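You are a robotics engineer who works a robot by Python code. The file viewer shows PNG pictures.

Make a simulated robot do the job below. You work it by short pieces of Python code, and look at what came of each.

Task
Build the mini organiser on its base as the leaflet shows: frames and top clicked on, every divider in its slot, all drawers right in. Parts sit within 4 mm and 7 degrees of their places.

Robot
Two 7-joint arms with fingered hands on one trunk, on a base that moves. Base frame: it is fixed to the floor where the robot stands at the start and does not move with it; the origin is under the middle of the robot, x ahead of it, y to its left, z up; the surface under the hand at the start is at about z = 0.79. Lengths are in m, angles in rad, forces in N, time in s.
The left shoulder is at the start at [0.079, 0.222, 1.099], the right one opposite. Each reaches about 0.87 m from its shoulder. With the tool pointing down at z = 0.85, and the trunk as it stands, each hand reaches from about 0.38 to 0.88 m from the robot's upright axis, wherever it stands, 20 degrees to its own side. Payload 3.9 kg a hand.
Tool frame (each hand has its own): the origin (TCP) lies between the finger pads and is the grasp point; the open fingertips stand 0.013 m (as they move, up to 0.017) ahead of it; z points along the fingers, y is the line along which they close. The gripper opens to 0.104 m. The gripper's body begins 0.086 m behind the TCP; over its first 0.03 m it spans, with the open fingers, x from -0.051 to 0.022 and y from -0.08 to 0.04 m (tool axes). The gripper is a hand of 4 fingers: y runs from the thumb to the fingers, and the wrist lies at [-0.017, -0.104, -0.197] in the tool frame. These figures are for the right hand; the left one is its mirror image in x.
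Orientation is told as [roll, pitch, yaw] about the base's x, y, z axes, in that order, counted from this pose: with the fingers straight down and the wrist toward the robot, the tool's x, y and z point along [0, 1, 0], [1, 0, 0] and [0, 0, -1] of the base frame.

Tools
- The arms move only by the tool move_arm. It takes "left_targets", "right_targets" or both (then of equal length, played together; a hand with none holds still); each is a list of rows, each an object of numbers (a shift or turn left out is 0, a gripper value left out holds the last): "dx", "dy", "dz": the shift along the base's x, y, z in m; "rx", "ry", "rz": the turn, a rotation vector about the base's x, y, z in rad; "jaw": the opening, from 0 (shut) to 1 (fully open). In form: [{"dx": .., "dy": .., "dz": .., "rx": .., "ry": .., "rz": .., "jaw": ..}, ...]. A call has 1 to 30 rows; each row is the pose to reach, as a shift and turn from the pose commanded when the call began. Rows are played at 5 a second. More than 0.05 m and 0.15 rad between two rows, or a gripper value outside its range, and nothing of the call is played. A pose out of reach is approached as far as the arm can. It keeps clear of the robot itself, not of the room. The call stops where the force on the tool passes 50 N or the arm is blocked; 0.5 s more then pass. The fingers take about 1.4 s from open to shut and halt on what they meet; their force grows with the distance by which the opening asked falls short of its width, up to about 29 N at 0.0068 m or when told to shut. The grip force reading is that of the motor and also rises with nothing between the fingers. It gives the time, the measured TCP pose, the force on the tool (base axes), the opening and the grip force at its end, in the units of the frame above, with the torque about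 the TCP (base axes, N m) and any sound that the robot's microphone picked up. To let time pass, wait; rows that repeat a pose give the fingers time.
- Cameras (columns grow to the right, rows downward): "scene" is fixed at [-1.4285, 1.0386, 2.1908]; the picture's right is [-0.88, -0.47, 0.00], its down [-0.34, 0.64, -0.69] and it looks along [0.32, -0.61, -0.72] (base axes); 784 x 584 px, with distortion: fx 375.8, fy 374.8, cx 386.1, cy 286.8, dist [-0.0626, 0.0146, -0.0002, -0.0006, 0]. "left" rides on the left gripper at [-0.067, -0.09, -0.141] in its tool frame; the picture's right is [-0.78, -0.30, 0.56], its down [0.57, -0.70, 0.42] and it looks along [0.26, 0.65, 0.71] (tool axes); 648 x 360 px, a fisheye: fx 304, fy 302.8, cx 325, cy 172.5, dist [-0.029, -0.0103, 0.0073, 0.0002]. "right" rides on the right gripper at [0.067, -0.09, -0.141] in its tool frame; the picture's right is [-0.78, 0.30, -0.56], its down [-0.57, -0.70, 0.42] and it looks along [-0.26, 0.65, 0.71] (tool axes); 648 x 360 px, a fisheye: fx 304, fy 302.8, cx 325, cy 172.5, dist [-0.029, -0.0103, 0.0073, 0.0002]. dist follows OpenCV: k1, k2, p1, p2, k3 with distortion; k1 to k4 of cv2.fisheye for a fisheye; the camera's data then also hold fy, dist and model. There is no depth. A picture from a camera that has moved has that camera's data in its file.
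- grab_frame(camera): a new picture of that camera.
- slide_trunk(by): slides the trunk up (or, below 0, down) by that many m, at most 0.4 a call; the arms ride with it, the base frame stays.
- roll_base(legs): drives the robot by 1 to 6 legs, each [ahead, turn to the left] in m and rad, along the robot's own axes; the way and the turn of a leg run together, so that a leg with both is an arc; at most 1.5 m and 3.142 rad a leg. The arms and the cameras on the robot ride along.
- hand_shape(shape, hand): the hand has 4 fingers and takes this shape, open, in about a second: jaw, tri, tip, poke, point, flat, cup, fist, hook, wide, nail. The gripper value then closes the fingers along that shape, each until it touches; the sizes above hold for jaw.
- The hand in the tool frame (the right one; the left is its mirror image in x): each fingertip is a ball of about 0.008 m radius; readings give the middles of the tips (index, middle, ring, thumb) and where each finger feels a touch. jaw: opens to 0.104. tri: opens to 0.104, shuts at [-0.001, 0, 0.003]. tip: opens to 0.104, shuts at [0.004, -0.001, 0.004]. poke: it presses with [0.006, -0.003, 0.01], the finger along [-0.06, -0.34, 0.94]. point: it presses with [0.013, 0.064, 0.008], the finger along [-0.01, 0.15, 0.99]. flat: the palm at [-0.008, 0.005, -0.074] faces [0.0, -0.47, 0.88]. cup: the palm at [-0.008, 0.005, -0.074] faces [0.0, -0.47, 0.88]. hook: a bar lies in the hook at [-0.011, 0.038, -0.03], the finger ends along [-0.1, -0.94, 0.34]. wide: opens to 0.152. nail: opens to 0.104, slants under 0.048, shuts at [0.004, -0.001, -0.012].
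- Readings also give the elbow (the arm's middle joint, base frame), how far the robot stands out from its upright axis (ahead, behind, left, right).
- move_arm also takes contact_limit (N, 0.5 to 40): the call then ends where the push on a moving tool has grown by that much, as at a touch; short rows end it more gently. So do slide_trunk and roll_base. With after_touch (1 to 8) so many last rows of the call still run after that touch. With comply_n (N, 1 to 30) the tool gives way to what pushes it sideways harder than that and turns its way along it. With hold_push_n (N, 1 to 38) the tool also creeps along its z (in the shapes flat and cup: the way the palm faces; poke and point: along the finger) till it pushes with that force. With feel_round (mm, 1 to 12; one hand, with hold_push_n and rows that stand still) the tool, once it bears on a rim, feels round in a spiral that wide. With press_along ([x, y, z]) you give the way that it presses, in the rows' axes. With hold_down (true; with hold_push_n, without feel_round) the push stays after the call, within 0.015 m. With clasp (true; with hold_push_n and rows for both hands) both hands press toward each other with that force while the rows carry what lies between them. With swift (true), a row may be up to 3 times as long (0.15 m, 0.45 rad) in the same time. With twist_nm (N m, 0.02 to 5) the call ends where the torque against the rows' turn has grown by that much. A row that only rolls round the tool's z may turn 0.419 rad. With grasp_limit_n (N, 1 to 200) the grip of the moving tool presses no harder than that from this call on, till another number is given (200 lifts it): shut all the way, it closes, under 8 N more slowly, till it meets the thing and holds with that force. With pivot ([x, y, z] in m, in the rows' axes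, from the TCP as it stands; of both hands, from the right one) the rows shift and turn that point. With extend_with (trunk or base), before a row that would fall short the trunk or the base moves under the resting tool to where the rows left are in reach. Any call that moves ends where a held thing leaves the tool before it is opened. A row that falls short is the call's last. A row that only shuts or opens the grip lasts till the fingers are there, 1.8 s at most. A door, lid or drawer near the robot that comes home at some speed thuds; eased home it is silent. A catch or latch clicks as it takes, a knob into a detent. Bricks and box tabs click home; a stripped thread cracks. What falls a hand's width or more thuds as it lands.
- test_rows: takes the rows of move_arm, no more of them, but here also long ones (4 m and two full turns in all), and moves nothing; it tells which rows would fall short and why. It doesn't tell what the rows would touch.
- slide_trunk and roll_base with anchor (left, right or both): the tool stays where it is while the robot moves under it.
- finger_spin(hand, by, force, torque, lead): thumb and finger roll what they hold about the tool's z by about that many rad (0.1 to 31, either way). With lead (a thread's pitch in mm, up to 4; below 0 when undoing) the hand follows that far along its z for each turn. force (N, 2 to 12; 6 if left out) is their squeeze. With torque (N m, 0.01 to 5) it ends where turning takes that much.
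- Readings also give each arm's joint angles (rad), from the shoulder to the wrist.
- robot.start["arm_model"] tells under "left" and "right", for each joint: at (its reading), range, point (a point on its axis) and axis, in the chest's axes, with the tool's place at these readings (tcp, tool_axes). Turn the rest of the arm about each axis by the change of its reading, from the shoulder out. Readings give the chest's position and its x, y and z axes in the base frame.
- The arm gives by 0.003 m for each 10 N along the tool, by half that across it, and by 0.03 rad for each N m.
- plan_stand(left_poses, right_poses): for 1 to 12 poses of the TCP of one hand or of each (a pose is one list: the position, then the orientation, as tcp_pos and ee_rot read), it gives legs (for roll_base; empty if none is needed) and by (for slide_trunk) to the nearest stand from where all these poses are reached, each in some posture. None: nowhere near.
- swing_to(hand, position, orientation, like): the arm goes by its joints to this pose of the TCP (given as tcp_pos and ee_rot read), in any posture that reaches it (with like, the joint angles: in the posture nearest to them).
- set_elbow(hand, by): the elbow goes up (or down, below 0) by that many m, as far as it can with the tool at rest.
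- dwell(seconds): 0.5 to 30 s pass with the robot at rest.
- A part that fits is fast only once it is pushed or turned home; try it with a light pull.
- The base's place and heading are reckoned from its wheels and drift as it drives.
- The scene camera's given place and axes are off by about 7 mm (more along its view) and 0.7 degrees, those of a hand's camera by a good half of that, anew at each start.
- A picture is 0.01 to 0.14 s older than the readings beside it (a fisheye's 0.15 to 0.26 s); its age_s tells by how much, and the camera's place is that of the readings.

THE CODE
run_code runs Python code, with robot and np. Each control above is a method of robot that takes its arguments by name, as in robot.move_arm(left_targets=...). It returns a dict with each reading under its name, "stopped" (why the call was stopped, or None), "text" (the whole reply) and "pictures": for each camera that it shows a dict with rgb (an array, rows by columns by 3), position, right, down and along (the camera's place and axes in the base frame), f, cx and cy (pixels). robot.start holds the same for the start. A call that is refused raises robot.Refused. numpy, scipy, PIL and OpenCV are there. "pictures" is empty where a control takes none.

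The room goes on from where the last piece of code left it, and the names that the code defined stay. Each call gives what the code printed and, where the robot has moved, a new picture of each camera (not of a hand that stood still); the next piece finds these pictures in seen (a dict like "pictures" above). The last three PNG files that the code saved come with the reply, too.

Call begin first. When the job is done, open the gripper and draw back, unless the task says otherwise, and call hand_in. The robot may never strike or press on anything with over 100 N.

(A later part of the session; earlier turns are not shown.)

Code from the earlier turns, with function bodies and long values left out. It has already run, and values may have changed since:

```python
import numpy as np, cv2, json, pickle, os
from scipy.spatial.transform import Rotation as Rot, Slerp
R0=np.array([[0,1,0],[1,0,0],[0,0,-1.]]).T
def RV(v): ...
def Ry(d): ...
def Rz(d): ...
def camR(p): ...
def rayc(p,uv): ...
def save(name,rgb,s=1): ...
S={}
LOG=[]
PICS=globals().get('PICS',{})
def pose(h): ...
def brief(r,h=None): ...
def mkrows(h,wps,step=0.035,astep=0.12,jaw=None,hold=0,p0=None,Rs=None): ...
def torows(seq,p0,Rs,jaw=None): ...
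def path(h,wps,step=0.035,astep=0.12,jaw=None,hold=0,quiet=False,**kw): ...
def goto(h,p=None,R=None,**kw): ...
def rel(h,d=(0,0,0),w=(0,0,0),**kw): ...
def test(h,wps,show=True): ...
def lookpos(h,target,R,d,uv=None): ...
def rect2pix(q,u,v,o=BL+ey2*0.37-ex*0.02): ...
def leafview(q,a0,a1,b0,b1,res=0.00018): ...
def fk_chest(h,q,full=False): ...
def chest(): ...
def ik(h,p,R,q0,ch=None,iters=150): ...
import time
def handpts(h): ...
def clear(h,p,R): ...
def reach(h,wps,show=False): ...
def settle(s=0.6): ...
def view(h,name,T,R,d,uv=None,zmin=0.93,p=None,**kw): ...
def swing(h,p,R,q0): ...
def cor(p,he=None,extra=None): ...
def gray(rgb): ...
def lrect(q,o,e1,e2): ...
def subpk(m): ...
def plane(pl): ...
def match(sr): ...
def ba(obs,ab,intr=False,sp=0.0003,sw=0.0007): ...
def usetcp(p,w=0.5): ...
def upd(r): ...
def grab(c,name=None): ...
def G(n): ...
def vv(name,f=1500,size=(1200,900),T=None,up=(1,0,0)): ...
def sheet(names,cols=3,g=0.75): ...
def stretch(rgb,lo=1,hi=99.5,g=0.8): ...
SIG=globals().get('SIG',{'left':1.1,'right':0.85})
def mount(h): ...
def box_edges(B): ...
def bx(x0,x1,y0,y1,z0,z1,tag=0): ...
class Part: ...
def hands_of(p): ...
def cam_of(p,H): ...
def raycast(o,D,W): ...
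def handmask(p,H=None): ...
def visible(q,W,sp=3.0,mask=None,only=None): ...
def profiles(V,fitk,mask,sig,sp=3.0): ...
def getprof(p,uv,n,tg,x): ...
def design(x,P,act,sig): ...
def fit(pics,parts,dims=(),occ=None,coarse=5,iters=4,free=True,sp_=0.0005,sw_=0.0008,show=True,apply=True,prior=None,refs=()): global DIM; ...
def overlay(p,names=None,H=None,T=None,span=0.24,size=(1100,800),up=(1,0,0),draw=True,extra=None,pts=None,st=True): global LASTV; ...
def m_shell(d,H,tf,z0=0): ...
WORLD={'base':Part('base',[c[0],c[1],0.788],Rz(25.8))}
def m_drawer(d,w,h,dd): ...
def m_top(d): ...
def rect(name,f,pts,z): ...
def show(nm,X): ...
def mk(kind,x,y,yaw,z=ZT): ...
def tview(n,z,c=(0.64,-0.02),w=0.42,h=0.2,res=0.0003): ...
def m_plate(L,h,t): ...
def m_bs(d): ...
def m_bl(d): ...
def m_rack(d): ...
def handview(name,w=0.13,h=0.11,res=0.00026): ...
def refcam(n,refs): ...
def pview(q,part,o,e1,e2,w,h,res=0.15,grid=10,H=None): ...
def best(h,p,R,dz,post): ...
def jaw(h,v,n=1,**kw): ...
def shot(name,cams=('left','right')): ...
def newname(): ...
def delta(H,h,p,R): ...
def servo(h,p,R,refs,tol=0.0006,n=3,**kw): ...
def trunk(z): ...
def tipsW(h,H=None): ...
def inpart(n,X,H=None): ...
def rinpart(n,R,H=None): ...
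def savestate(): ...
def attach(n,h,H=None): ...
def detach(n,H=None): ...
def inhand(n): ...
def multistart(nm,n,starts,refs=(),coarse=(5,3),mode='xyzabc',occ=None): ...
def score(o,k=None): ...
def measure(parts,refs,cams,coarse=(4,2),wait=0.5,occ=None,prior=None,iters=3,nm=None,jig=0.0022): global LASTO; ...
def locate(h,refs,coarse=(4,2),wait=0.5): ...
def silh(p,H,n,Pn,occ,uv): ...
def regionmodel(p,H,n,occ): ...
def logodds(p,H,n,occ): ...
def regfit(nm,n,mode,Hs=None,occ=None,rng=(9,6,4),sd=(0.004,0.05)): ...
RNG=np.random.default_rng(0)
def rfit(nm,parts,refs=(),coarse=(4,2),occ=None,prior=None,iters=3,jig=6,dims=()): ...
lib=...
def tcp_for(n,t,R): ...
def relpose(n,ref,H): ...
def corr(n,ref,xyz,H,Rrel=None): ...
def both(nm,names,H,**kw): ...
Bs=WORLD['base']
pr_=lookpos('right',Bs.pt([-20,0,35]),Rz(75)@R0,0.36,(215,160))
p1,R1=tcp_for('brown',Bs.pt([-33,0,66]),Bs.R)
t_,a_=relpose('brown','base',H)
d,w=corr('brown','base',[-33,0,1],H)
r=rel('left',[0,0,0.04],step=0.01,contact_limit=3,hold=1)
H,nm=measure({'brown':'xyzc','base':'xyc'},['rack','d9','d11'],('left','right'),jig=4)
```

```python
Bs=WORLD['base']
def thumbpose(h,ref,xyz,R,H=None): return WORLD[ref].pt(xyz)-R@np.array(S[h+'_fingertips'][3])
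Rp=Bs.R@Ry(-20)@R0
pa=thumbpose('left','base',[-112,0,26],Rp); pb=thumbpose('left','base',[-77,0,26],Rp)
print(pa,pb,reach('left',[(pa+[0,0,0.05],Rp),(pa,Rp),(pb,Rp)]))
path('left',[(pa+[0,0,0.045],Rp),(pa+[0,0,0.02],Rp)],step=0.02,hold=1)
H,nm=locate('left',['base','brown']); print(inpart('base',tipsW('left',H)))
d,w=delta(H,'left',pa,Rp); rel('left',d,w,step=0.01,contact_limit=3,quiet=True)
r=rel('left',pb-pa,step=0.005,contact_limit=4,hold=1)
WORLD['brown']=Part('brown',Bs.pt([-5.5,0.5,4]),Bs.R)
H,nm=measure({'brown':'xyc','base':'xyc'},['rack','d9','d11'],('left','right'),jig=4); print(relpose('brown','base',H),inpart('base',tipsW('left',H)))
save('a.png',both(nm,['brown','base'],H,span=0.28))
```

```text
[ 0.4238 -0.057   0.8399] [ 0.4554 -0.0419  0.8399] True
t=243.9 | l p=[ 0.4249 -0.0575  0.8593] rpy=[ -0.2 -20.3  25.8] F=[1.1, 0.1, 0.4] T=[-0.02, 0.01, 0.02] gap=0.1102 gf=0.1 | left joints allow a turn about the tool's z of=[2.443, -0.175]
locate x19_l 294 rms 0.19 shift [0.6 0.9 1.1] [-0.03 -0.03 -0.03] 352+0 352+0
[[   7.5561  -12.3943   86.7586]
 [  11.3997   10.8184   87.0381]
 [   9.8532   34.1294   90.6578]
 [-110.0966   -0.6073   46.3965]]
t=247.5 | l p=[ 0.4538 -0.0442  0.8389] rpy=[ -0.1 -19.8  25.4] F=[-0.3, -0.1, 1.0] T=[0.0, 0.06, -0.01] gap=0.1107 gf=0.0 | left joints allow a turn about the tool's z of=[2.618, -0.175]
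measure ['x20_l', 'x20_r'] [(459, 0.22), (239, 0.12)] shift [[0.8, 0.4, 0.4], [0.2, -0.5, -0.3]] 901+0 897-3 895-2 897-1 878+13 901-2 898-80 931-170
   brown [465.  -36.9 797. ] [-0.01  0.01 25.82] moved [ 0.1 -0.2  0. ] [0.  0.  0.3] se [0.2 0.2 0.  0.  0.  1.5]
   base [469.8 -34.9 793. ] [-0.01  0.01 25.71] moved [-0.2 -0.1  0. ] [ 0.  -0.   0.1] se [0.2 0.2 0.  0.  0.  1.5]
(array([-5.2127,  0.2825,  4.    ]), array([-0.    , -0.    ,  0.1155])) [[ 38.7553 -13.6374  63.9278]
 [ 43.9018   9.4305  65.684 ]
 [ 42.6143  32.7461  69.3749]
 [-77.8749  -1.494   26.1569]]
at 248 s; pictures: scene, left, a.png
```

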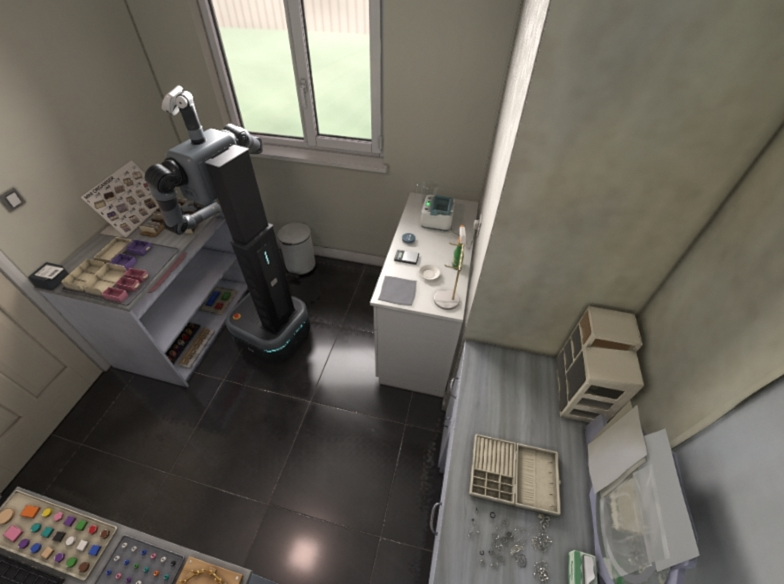

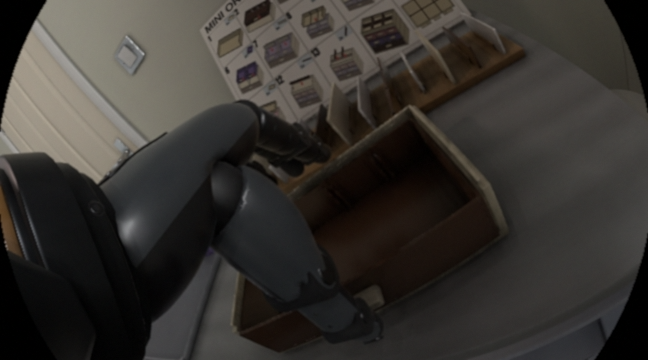

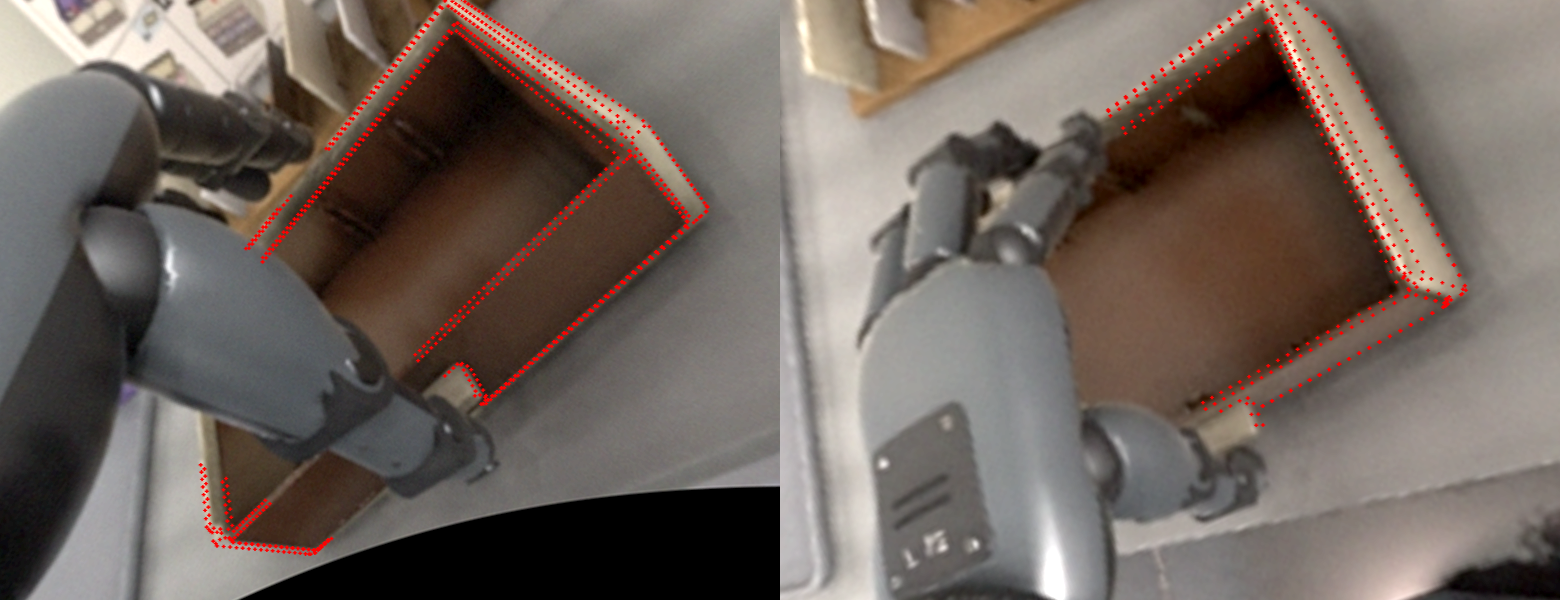

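```python
Bs=WORLD['base']
r=rel('left',Bs.R@[0.0042,0,0],step=0.002,contact_limit=4,hold=1)
path('left',[(pose('left')[0]+Bs.R@[-0.01,0,0],None),(pose('left')[0]+Bs.R@[-0.01,0,0.06],None)],step=0.015,quiet=True)
upd(robot.hand_shape(shape='tri',hand='left')); jaw('left',0.1)
goto('right',lookpos('right',Bs.pt([0,0,35]),Rz(60)@R0,0.36,(200,160))+[0.02,-0.05,0],Rz(60)@R0,quiet=True)
RL=Rz(-40)@R0; pl_=lookpos('left',Bs.pt([0,0,35]),RL,0.30,(450,170)); print(pl_); goto('left',pl_,RL)
WORLD['brown']=Part('brown',Bs.pt([-1.75,0.3,4]),Bs.R)
H,nm=measure({'brown':'xyzc','base':'xyc'},['rack','d9','d11','d1','d5'],('left','right'),jig=4); print(relpose('brown','base',H))
o=fit(nm,{'brown':'xyc','base':'xyc'},dims=['bh'],refs=['d9','d11','d1','d5'],coarse=0,apply=False)
save('a.png',both(nm,['brown','base'],H,span=0.26))
```

```text
t=249.0 | l p=[ 0.4578 -0.0407  0.8389] rpy=[ -0.1 -19.8  25.4] F=[-0.6, -0.6, -0.2] T=[0.01, 0.04, 0.0] gap=0.1106 gf=0.0 | left_touch=[None, None, None, [-0.0004, -0.0564, 0.0014]] | left joints allow a turn about the tool's z of=[2.443, -0.175]
[0.4856 0.0686 0.9496]
t=257.0 | l p=[0.4818 0.068  0.9501] rpy=[  0.1   0.1 -39.9] F=[0.1, 0.2, 0.0] T=[-0.01, 0.03, 0.0] gap=0.0111 gf=0.0 | left joints allow a turn about the tool's z of=[3.665, -1.92]
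measure ['x21_l', 'x21_r'] [(378, 0.13), (394, 0.14)] shift [[1.2, -0.3, -0.0], [0.4, 0.2, 1.0]] 1162+40 1280-1407 1241-117 1417+0 1220-1423 1306-1338 1216-1405 1228-1465
   brown [470.  -33.7 797.2] [-0.01  0.01 25.6 ] moved [1.9 1.6 0.2] [-0.  -0.  -0.1] se [0.1 0.2 0.2 0.  0.  1.3]
   base [470.1 -34.3 793. ] [-0.01  0.01 25.52] moved [0.3 0.6 0. ] [ 0.  -0.  -0.2] se [0.1 0.2 0.  0.  0.  1. ]
(array([0.0971, 0.558 , 4.2098]), array([-0.    , -0.    ,  0.0836]))
brown brown t=[469.6 -33.8 797.2] rpy=[-0.01  0.01 25.66] d [-0.3 -0.1  0.   0.   0.   1. ] se [0.2 0.2 0.  0.  0.  1.3]
base base t=[469.8 -34.4 793. ] rpy=[-0.01  0.01 25.56] d [-0.3 -0.1  0.   0.   0.   0.7] se [0.2 0.2 0.  0.  0.  0.9]
{'bh': '36.97+-0.18'}
pics [(297, 0.14), (293, 0.14)] hand shift [0.8, 0.7]
at 257 s; pictures: scene, right, left, a.png
```

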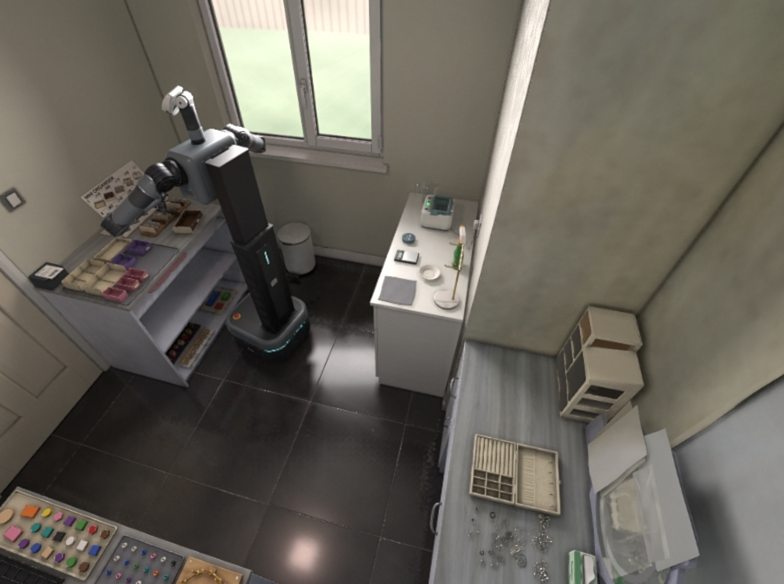

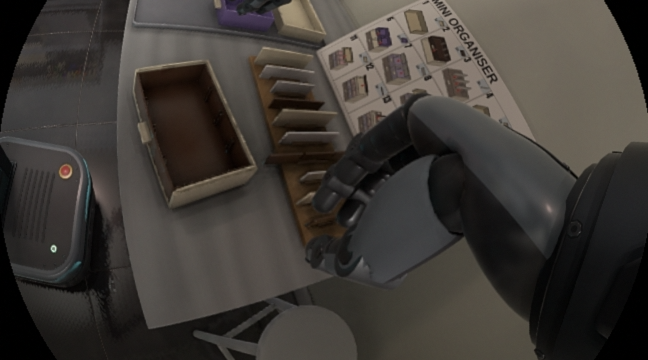

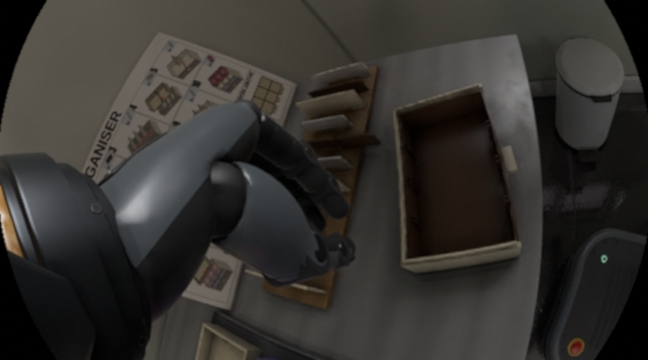

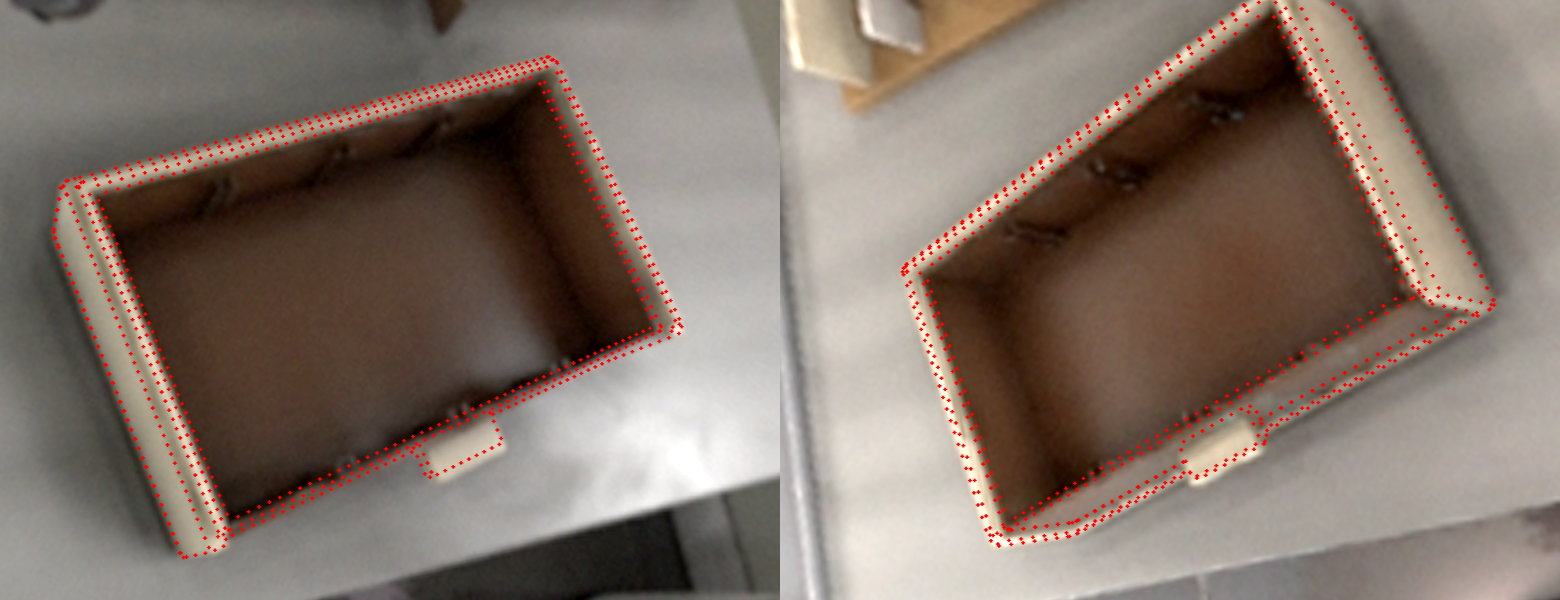

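```python
lib=r'''
CELL=9
def cellset(p,H,names,occ):
    q=cam_of(p,H); alln=list(names)+[m for m in (occ if occ is not None else WORLD) if m not in names and not(WORLD[m].hand and WORLD[m].hand not in H)]
    W=[WORLD[m].world(H)+(WORLD[m].boxes(),) for m in alln]; hm=handmask(p,H); V=visible(q,W,mask=hm,only=set(range(len(names))))
    if V is None or not len(V['s']): return None
    pts=np.vstack([V['uv']+V['n']*s for s in(-2,0,2)]); c=np.unique((pts//CELL).astype(int),axis=0)
    c=np.array([x for x in c if 0<=x[0]<71 and 0<=x[1]<39 and not hm[x[1]*CELL:(x[1]+1)*CELL,x[0]*CELL:(x[0]+1)*CELL].any()])
    if not len(c): return None
    m=np.zeros((360,648),bool)
    for x in c: m[max(0,x[1]*CELL-3):(x[1]+1)*CELL+3,max(0,x[0]*CELL-3):(x[0]+1)*CELL+3]=True
    v,u=np.nonzero(m); sub=np.array([[-.125,-.375],[.375,-.125],[.125,.375],[-.375,.125]])
    D=rayc(p,(np.stack([u,v],1)[:,None]+sub).reshape(-1,2)); ctr=np.mean([W[k][0] for k in range(len(names))],0)
    keep=[n for k,n in enumerate(alln) if k<len(names) or min(np.linalg.norm(W[k][0]-W[j][0]) for j in range(len(names)))<0.2]
    return dict(c=c,u=u,v=v,D=D,names=keep)
def cellscore(p,H,cs):
    q=cam_of(p,H); W=[WORLD[m].world(H)+(WORLD[m].boxes(),) for m in cs['names']]
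    _,f=raycast(q['position'],cs['D']@camR(q).T,W); F=np.zeros((366,654,4),np.int64); F[cs['v']+3,cs['u']+3]=f.reshape(-1,4)
    sig=np.sqrt(SIG[p['cam']]**2-0.08); K=np.exp(-0.5*((np.arange(CELL)[:,None]+3-np.arange(CELL+6))/sig)**2); K/=K.sum(1,keepdims=True)
    g=np.arange(CELL)-(CELL-1)/2; gx=np.tile(g,CELL); gy=np.repeat(g,CELL); img=np.asarray(p['rgb']).astype(float); s=0
    for x,y in cs['c']:
        f=F[y*CELL:(y+1)*CELL+6,x*CELL:(x+1)*CELL+6]; ids=np.unique(f); M=(f[None]==ids[:,None,None,None]).mean(3)
        A=np.c_[(K@M@K.T).reshape(len(ids),-1).T,gx,gy]; Y=img[y*CELL:(y+1)*CELL,x*CELL:(x+1)*CELL].reshape(-1,3); Y=Y-Y.mean(0)
        b=A.T@Y; tt=(Y*Y).sum(); r=tt-(b*np.linalg.solve(A.T@A+np.diag([0.15]*len(ids)+[150,150]),b)).sum()
        s+=np.log((tt+600)/(r+600+0.01*tt))
    return s
def rfit(nm,parts,refs=(),coarse=(4,2),occ=None,prior=None,iters=3,jig=6,dims=()):
    kw=dict(refs=refs,show=False,sp_=0.001,sw_=0.0013,occ=occ,prior=prior,apply=False)
    def put(o):
        for n in parts: WORLD[n]=o['parts'][n].copy()
    c=[fit(nm,parts,coarse=0,iters=iters+1,**kw)]
    if coarse: c.append(fit(nm,parts,coarse=list(coarse),iters=iters,**kw))
    if parts and coarse:
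        for n in parts: regfit(nm,n,parts[n],None,occ)
        c.append(fit(nm,parts,coarse=0,iters=iters+1,**kw)); c.append(fit(nm,parts,coarse=2,iters=iters,**kw))
    o=c[int(np.argmax([score(o) for o in c]))]; put(o)
    CS=[cellset(p,o['H'][i],list(parts)+[r for r in list(refs)[:3] if r not in parts],occ) for i,p in enumerate(o['pics'])]
    seen_=[]
    def tot(o):
        put(o); key=np.concatenate([np.r_[WORLD[n].t,WORLD[n].R.ravel()*0.05] for n in parts]+[H[p['cam']][0] for H,p in zip(o['H'],o['pics'])])
        for k,s in seen_:
            if np.abs(k-key).max()<1e-4: return s
        s=sum(cellscore(p,o['H'][i],CS[i]) for i,p in enumerate(o['pics']) if CS[i]); seen_.append((key,s)); return s
    sc=[tot(o) for o in c]; b=int(np.argmax(sc)); o=c[b]; sb=sc[b]
    if jig and parts:
        for k in range(int(jig) if jig>=1 else 6):
            put(o); n=list(parts)[k%len(parts)]; e=RNG.normal(size=6)*([0.0014]*3+[0.015]*3)*[c_ in parts[n] for c_ in 'xyzabc']
            WORLD[n]=Part(WORLD[n].kind,WORLD[n].t+e[:3],RV(e[3:])@WORLD[n].R,WORLD[n].hand)
            o2=fit(nm,parts,coarse=2.5 if k%2 else 0,iters=iters+1,**kw); s2=tot(o2); sc.append(s2)
            if s2>sb+1: o,sb=o2,s2
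    put(o); o['log']=' '.join('%d'%l for l in sc)
    return o
'''
open('lib15.py','w').write(lib); exec(lib)
Bs=WORLD['base']
WORLD['brown']=Part('brown',Bs.pt([-1.75,0.3,4]),Bs.R); t=time.time()
H,nm=measure({'brown':'xyc','base':'xyc'},['d9','d11','d1','d5'],('left','right'),jig=6,nm=nm); print(relpose('brown','base',H),time.time()-t)
P_=WORLD['brown'].copy(); CS=[cellset(PICS[n],H,['brown'],None) for n in nm]
for ax in(0,1):
    out=[]
    for s_ in np.arange(-3,3.1,0.5):
        WORLD['brown']=Part('brown',P_.t+P_.R[:,ax]*s_*1e-3,P_.R); out.append(round(sum(cellscore(PICS[n],H,c) for n,c in zip(nm,CS))))
    print(ax,out)
WORLD['brown']=P_
save('a.png',both(nm,['brown','base'],H,span=0.24))
```

```text
measure ['x21_l', 'x21_r'] [(276, 0.15), (241, 0.14)] shift [[0.3, -0.6, -0.3], [0.3, 0.3, 0.4]] 546 540 560 540 551 538 560 540 551 540
   brown [467.3 -34.7 797. ] [-0.01  0.01 25.49] moved [-1.1  0.1  0. ] [-0. -0. -0.] se [0.3 0.3 0.  0.  0.  1.9]
   base [469.8 -34.4 793. ] [-0.01  0.01 25.55] moved [-0.3 -0.1  0. ] [0. 0. 0.] se [0.3 0.2 0.  0.  0.  1.3]
(array([-2.3693,  0.8053,  4.    ]), array([ 0.    ,  0.    , -0.0595])) 34.4987678527832
0 [303, 315, 328, 344, 363, 373, 375, 371, 369, 368, 365, 362, 315]
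1 [358, 363, 367, 371, 372, 374, 375, 375, 374, 370, 368, 366, 350]
at 257 s; pictures: a.png
```

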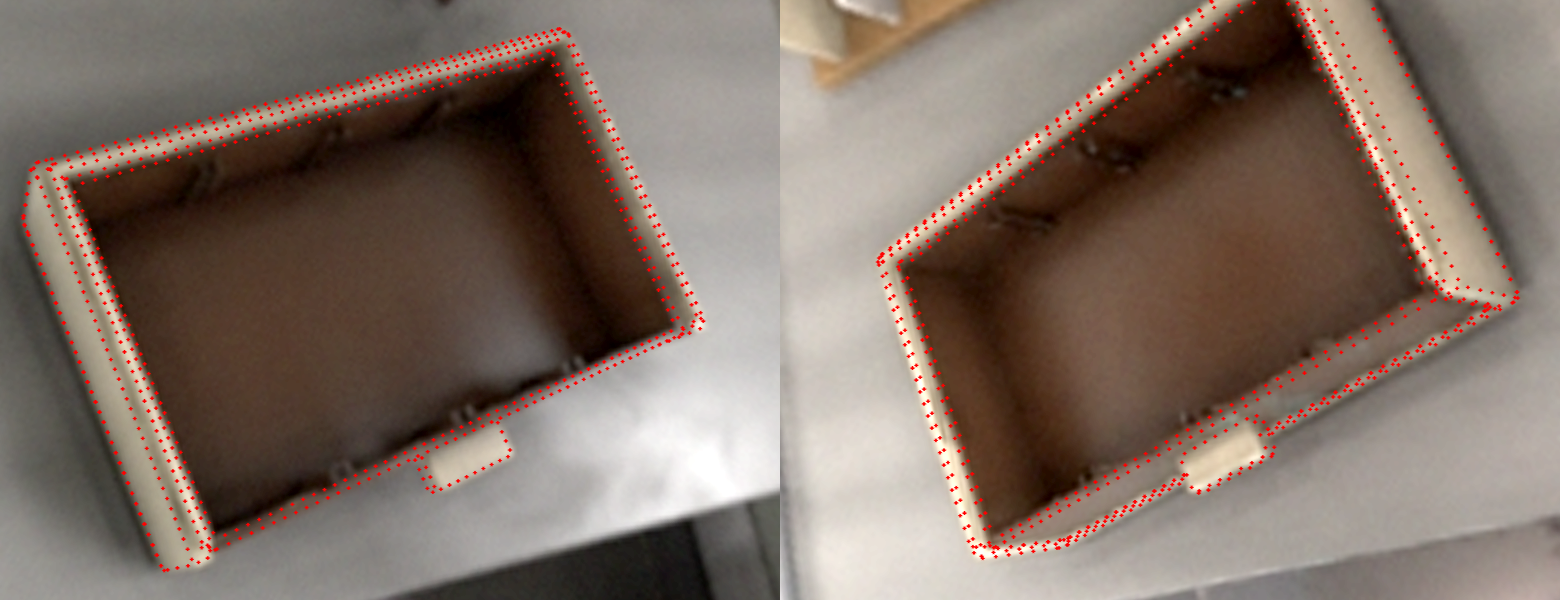

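```python
savestate()
goto('right',[0.48,-0.22,1.12],Rz(30)@R0,quiet=True); goto('left',[0.52,0.10,1.12],Rz(-60)@R0,quiet=True)
trunk(0.12)
def divgrasp(n,h,xoff=0,depth=5,flip=False):
    P=WORLD[n]; Hh=P.boxes()[:,5].max()*1000; a=(-90 if h=='left' else 90)+(180 if flip else 0)
    return P.pt([xoff,0,Hh-depth+3]),P.R@Rz(a)@R0
pg,Rg=divgrasp('d6','left',-1.5)
RO=Rz(20)@Ry(-20)@R0; po=lookpos('right',WORLD['d6'].pt([0,0,25]),RO,0.33,(215,165)); print(po)
print(reach('left',[(pg+[0,0,0.06],Rg),(pg,Rg)]),reach('right',[(po,RO)]))
jaw('left',0.05); print(S['left_finger_gap'],S['left_fingertips'])
path('left',[(pg+[0,0,0.07],Rg),(pg+[0,0,0.03],Rg)],step=0.025,hold=1)
goto('right',po,RO,hold=1)
RK=['d5','d6','d7','d8','d9','d4','rack']
H,nm=measure({},RK,('left','right')); print(inpart('d6',tipsW('left',H)))
save('a.png',both(nm,['d6','d5','d7'],H,span=0.18))
```

```text
trunk [-0.0005, 0.0, 1.2152] None
[ 0.5655 -0.1314  0.9315]
True True
0.0072 [[-0.0072, 0.0075, 0.003], [0.0113, 0.0095, 0.0028], [0.0301, -0.0068, -0.0563], [-0.0014, -0.0075, 0.001]]
t=266.2 | l p=[ 0.6525 -0.012   0.8559] rpy=[  0.1   0.1 -76.6] F=[-0.7, -0.2, 0.6] T=[-0.02, -0.01, 0.05] gap=0.0047 gf=0.0 | left joints allow a turn about the tool's z of=[0.349, -2.618]
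t=267.8 | r p=[ 0.5641 -0.1302  0.9302] rpy=[  0.2 -20.2  20. ] F=[-0.1, 1.1, 0.7] T=[-0.01, 0.02, 0.04] gap=0.0166 gf=0.1 | right joints allow a turn about the tool's z of=[1.571, -4.189]
measure ['x22_l', 'x22_r'] [(426, 0.12), (403, 0.15)] shift [[-0.1, 0.5, 0.2], [0.5, -0.2, 0.2]] 271 271
[[ -9.8997  -9.0658  52.8475]
 [  9.2039  -8.3162  52.2999]
 [ 27.9859   8.8529 111.4465]
 [ -2.8439  13.2161  53.8598]]
at 268 s; pictures: scene, right, left, a.png
```

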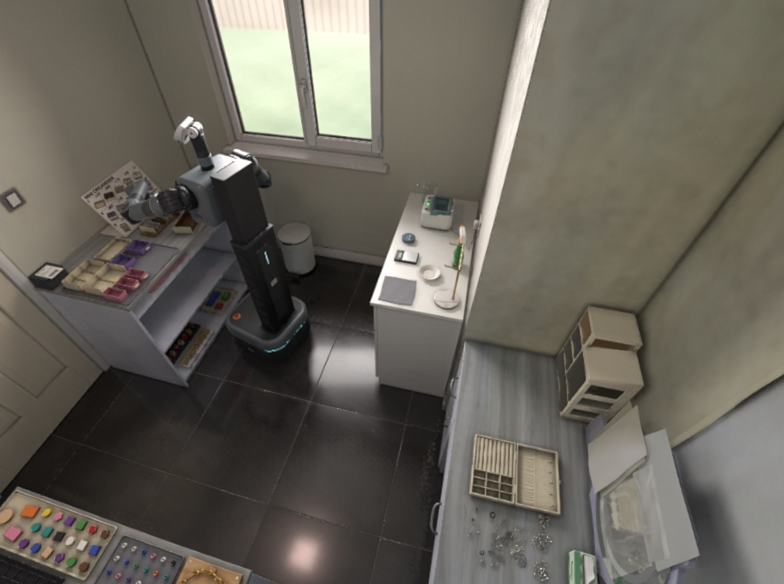

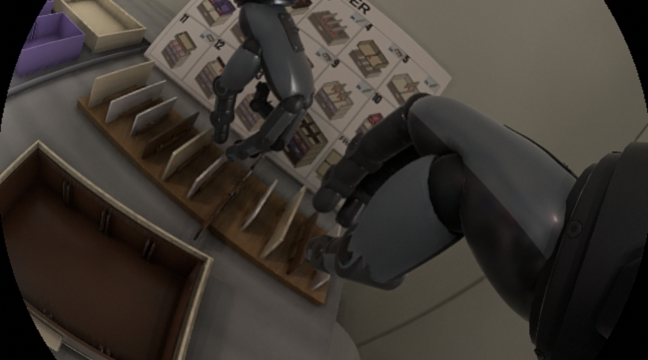

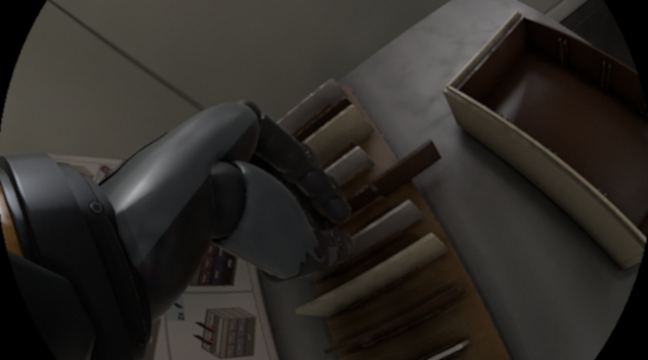

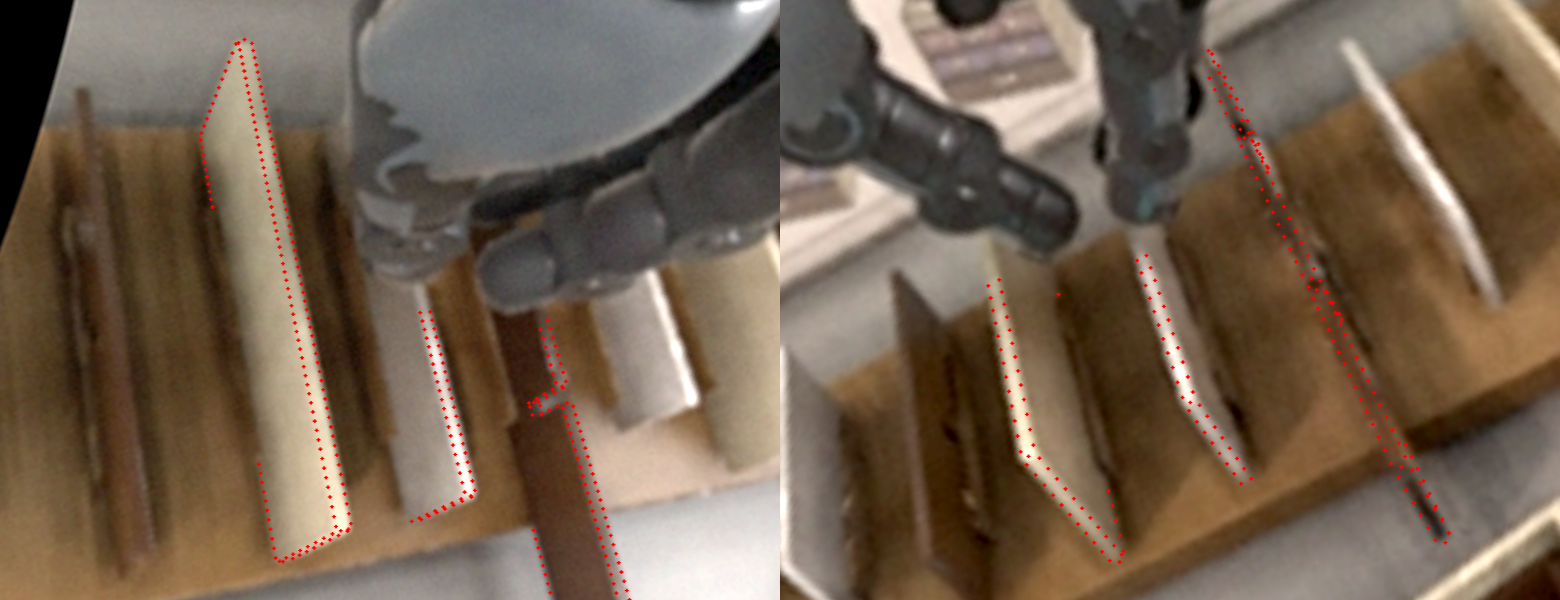

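```python
def tipmid(h,H,n):
    T=inpart(n,tipsW(h,H)); return (T[3]+(T[0]+T[1])/2)/2
def gomid(h,H,n,tgt,Rg=None,**kw):
    m=tipmid(h,H,n); d=WORLD[n].R@(np.array(tgt)-m)*1e-3
    w=np.zeros(3) if Rg is None else Rot.from_matrix(Rg@H[h][1].T).as_rotvec()
    return rel(h,d,w,hold=1,**kw)
gomid('left',H,'d6',[-1,0.4,39],Rg,step=0.006,contact_limit=2.5,quiet=True)
H,nm=measure({},RK,('left',),coarse=(2,)); print(tipmid('left',H,'d6'))
gomid('left',H,'d6',[-1,0.4,24.5],step=0.004,contact_limit=2.5)
H,nm=measure({},RK,('left','right'),coarse=(2,)); print(tipmid('left',H,'d6'),S['left_mean force'],S.get('left_touch'))
save('a.png',both(nm,['d6','d5','d7'],H,span=0.14))
```

```text
measure ['x23_l'] [(502, 0.11)] shift [[0.8, -0.1, -0.3]] 197 197
[-0.862  -0.8274 38.4424]
t=271.1 | l p=[ 0.6526 -0.0131  0.8281] rpy=[  0.2  -0.1 -76.6] F=[0.1, -0.6, 1.0] T=[0.01, 0.0, -0.03] gap=0.0047 gf=0.1 | left joints allow a turn about the tool's z of=[0.349, -1.92]
measure ['x24_l', 'x24_r'] [(524, 0.15), (372, 0.16)] shift [[0.1, -0.6, -0.4], [0.5, -0.0, 0.3]] 237 237
[-0.9752 -0.4981 25.0467] [-0.17, 0.44, -0.09] [None, None, None, [-0.0004, -0.0564, 0.0014]]
at 272 s; pictures: scene, left, a.png
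```

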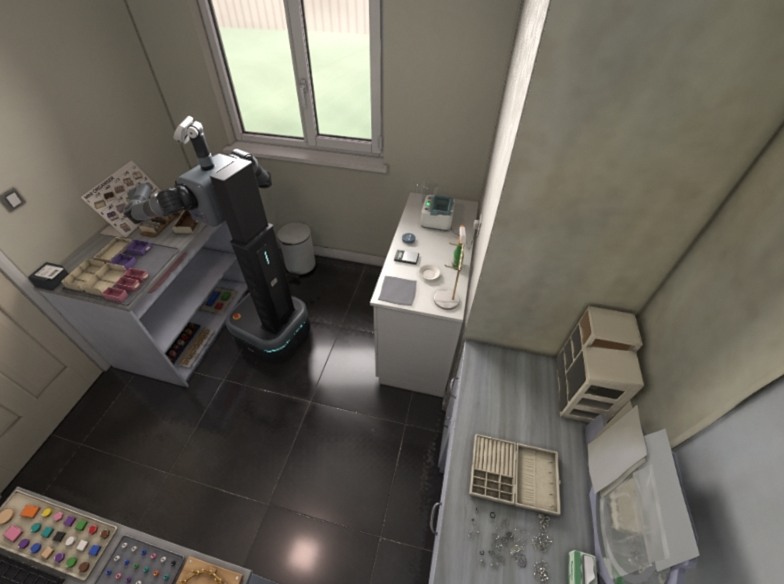

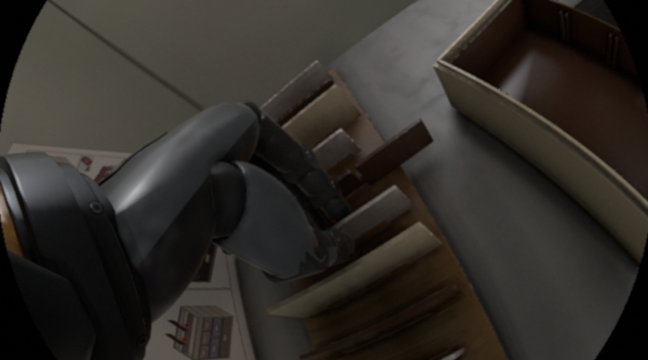

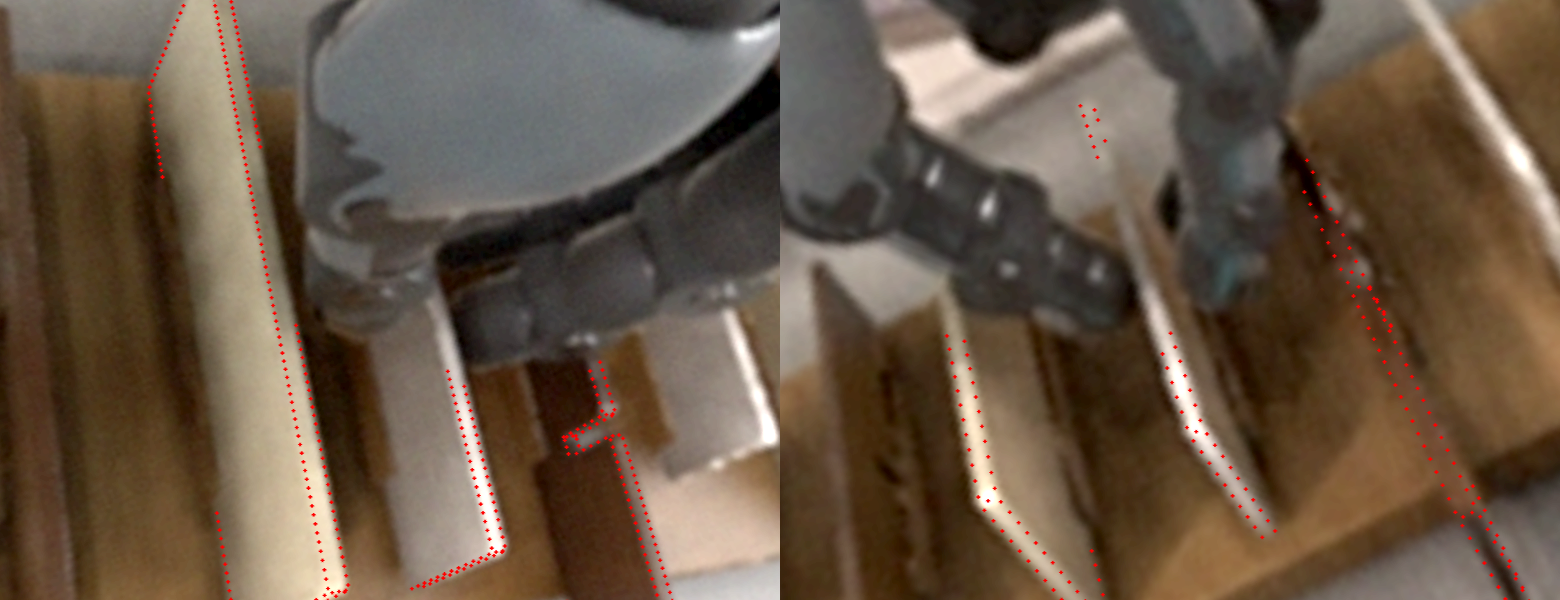

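```python
def upd(r):
    if 'left_tcp_pos' in r:
        for k in [k for k in S if k.endswith(('_touch','mean force'))]: del S[k]
        LOG.append({k:v for k,v in r.items() if k not in('pictures','text')})
    for k,v in r.items():
        if k!='pictures': S[k]=v
    return r
def brief(r,h=None):
    out=['t=%.1f'%r.get('clock',-1)]
    if r.get('stopped'): out.append('STOP: %s'%r['stopped'][:110])
    for hh in ([h] if h else ['left','right']):
        out.append('%s p=%s rpy=%s F=%s gap=%.1f gf=%.1f'%(hh[0],np.round(np.array(r[hh+'_tcp_pos'])*1000,1).tolist(),np.round(np.degrees(r[hh+'_ee_rot']),1).tolist(),r.get(hh+'_mean force',r[hh+'_ft_force']),r[hh+'_finger_gap']*1000,r[hh+'_grip_force']))
        if hh+'_touch' in r: out.append('touch '+str([None if t is None else np.round(np.array(t)*1000).astype(int).tolist() for t in r[hh+'_touch']]))
    known=('clock','stopped','text','pictures','trunk travel left (down, up)','robot x, y, heading','stands out','chest position','chest axes')
    for k,v in r.items():
        if k in known or k.startswith(('left_','right_','stopped in')) or 'joints allow' in k: continue
        out.append('%s=%s'%(k,v))
    print(' | '.join(out))
rel('left',[0,0,-0.001],quiet=True)
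r=jaw('left',0.0,3,grasp_limit_n=10); brief(r,'left'); print(S['left_fingertips'])
H,nm=measure({'d6':'xyzabc'},['d5','d7','d8','d9','rack'],('left','right'),coarse=(2,),jig=0)
attach('d6','left',H); print(inhand('d6'))
r=rel('left',[0,0,0.014],step=0.004,hold=2,contact_limit=6)
r=rel('left',[0,0,0.04],step=0.01,hold=2)
H,nm=measure({'d6':'xyzabc'},['d5','d7','d8','d9','rack'],('left','right'),jig=4); print(inhand('d6'))
save('a.png',both(nm,['d6','d5','d7'],H,span=0.15))
```

```text
t=273.6 | l p=[653.8, -13.0, 827.9] rpy=[0.2, -0.1, -76.5] F=[0.12, -0.27, 0.11] gap=0.0 gf=10.0 | touch [[-7, 0, 5], [11, 1, 4], None, [0, -2, 3]]
[[-0.0071, 0.006, 0.0039], [0.011, 0.0061, 0.0041], [0.0298, -0.007, -0.0625], [-0.0003, -0.0083, 0.0029]]
measure ['x25_l', 'x25_r'] [(476, 0.13), (346, 0.16)] shift [[-0.2, -0.3, -0.1], [0.6, -0.0, 0.2]] 300 300 300 300
   d6 [654.6 -12.7 800.3] [ 1.34  0.54 14.5 ] moved [-0.3 -0.   0.2] [1.2 0.8 0.8] se [ 0.2  1.   1.3 10.  25.5 18.4]
t=[ 1.1 -0.6 27.3] R=[-178.7   -0.7   -1. ]
t=275.5 | l p=[653.3, -16.1, 841.0] rpy=[0.2, -0.1, -76.5] F=[0.09, -0.09, -0.13] gap=0.0 gf=9.6 | touch [[-6, 2, 4], [11, 0, 3], None, [0, 0, 4]]
t=277.1 | l p=[652.9, -13.0, 880.4] rpy=[-0.2, 0.2, -76.4] F=[0.13, 0.23, 0.3] gap=0.0 gf=10.4 | touch [[-7, 1, 4], [11, 1, 4], None, [0, 0, 3]]
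measure ['x26_l', 'x26_r'] [(311, 0.1), (392, 0.15)] shift [[0.8, -0.3, -0.0], [0.7, -0.1, 0.1]] 326 326 326 326 317 317 320 326
   d6 [655.2 -12.5 853.2] [ 2.41  1.58 15.33] moved [-0.3 -0.4  0.4] [ 0.9 -0.7 -0.7] se [ 0.2  0.2  0.4  8.6 12.5  6.3]
t=[ 0.8 -1.  27.7] R=[-177.9   -1.3   -1.8]
at 278 s; pictures: scene, left, a.png
```

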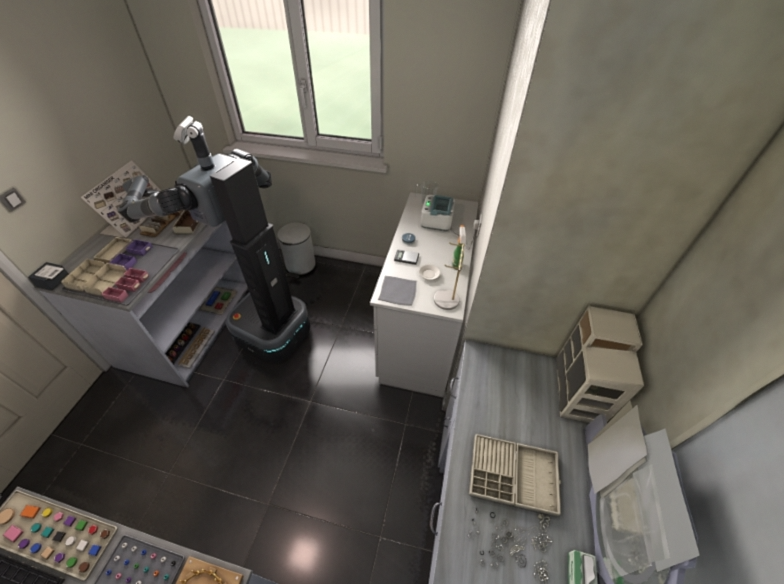

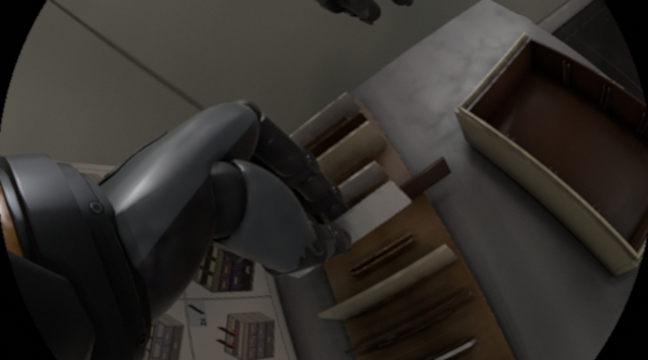

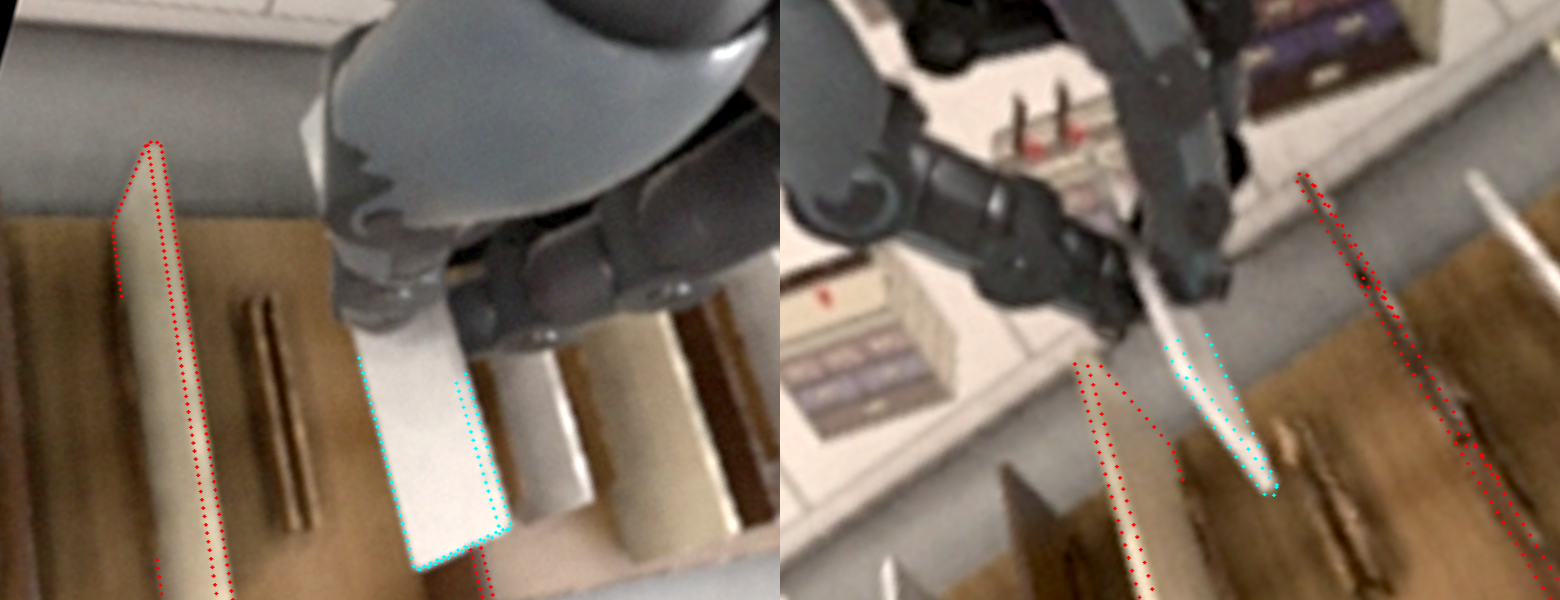

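```python
r=jaw('left',0.0,2,grasp_limit_n=20); brief(r,'left')
Br=WORLD['brown']
goto('right',[0.55,-0.24,1.0],Rz(70)@R0,quiet=True)
p1,R1=tcp_for('d6',Br.pt([0,0,58]),Br.R)
path('left',[(pose('left')[0]+[0,0,0.02],None),(p1+[0,0,0.02],R1),(p1,R1)],step=0.025,hold=1)
Tg=Br.pt([0,0,60]); views=[]
for R_,d_,uv_ in[(Rz(95)@R0,0.30,(215,160)),(Rz(35)@Ry(-10)@R0,0.31,(215,160))]:
    po=lookpos('right',Tg,R_,d_,uv_); print(po,inpart('brown',po))
    if reach('right',[(po,R_)]):
        goto('right',po,R_,hold=1,quiet=True); settle(0.6); views.append(shot(newname()))
nm=views[-1]+[views[0][1]]; PICS[views[0][1]]['shot']=PICS[views[0][1]]['shot']
H,_=measure({'d6':'xyzabc'},['brown','base'],('left','right'),jig=2,nm=views[0]+views[1]); print(inhand('d6'),relpose('d6','brown',H))
o=LASTO
save('a.png',np.hstack([overlay(n,['d6','brown'],H=o['H'][i],span=0.17,size=(520,600),T=Tg) for i,n in enumerate(views[0]+views[1]) if i!=2]))
```

```text
t=278.2 | l p=[652.9, -13.3, 880.5] rpy=[-0.2, 0.2, -76.4] F=[0.01, 0.04, -0.33] gap=0.0 gf=20.5 | touch [[-8, 2, 5], [11, 0, 3], None, [0, -1, 3]]
t=283.0 | l p=[465.2, -37.1, 882.3] rpy=[1.5, -2.1, -66.3] F=[0.2, -0.2, -0.6] gap=0.0 gf=19.8 | touch [[-8, 2, 4], [11, 1, 2], None, [0, -2, 3]]
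[ 0.5554 -0.0957  0.9718] [ 53.2905 -93.0235 174.8105]
[ 0.4379 -0.1566  0.9656] [-79.0471 -97.4243 168.5766]
measure ['x27_l', 'x27_r', 'x28_l', 'x28_r'] [(210, 0.12), (222, 0.16), (207, 0.15), (218, 0.15)] shift [[0.2, -0.1, -0.3], [-117.8, -64.8, -5.4]] 971 993 1009 1009 920 964
   d6 [468.2 -34.5 856.1] [ 2.97 -1.53 27.5 ] moved [ 0.2 -0.9 -1. ] [ 3.   1.3 -1.9] se [0.1 0.1 0.2 2.5 4.5 2.8]
t=[ 1.  -2.  26.7] R=[-174.9    0.1   -3.7] (array([ 0.8797, -0.1956, 59.1443]), array([ 2.9841, -1.5436,  2.0073]))
at 289 s; pictures: scene, right, left, a.png
```

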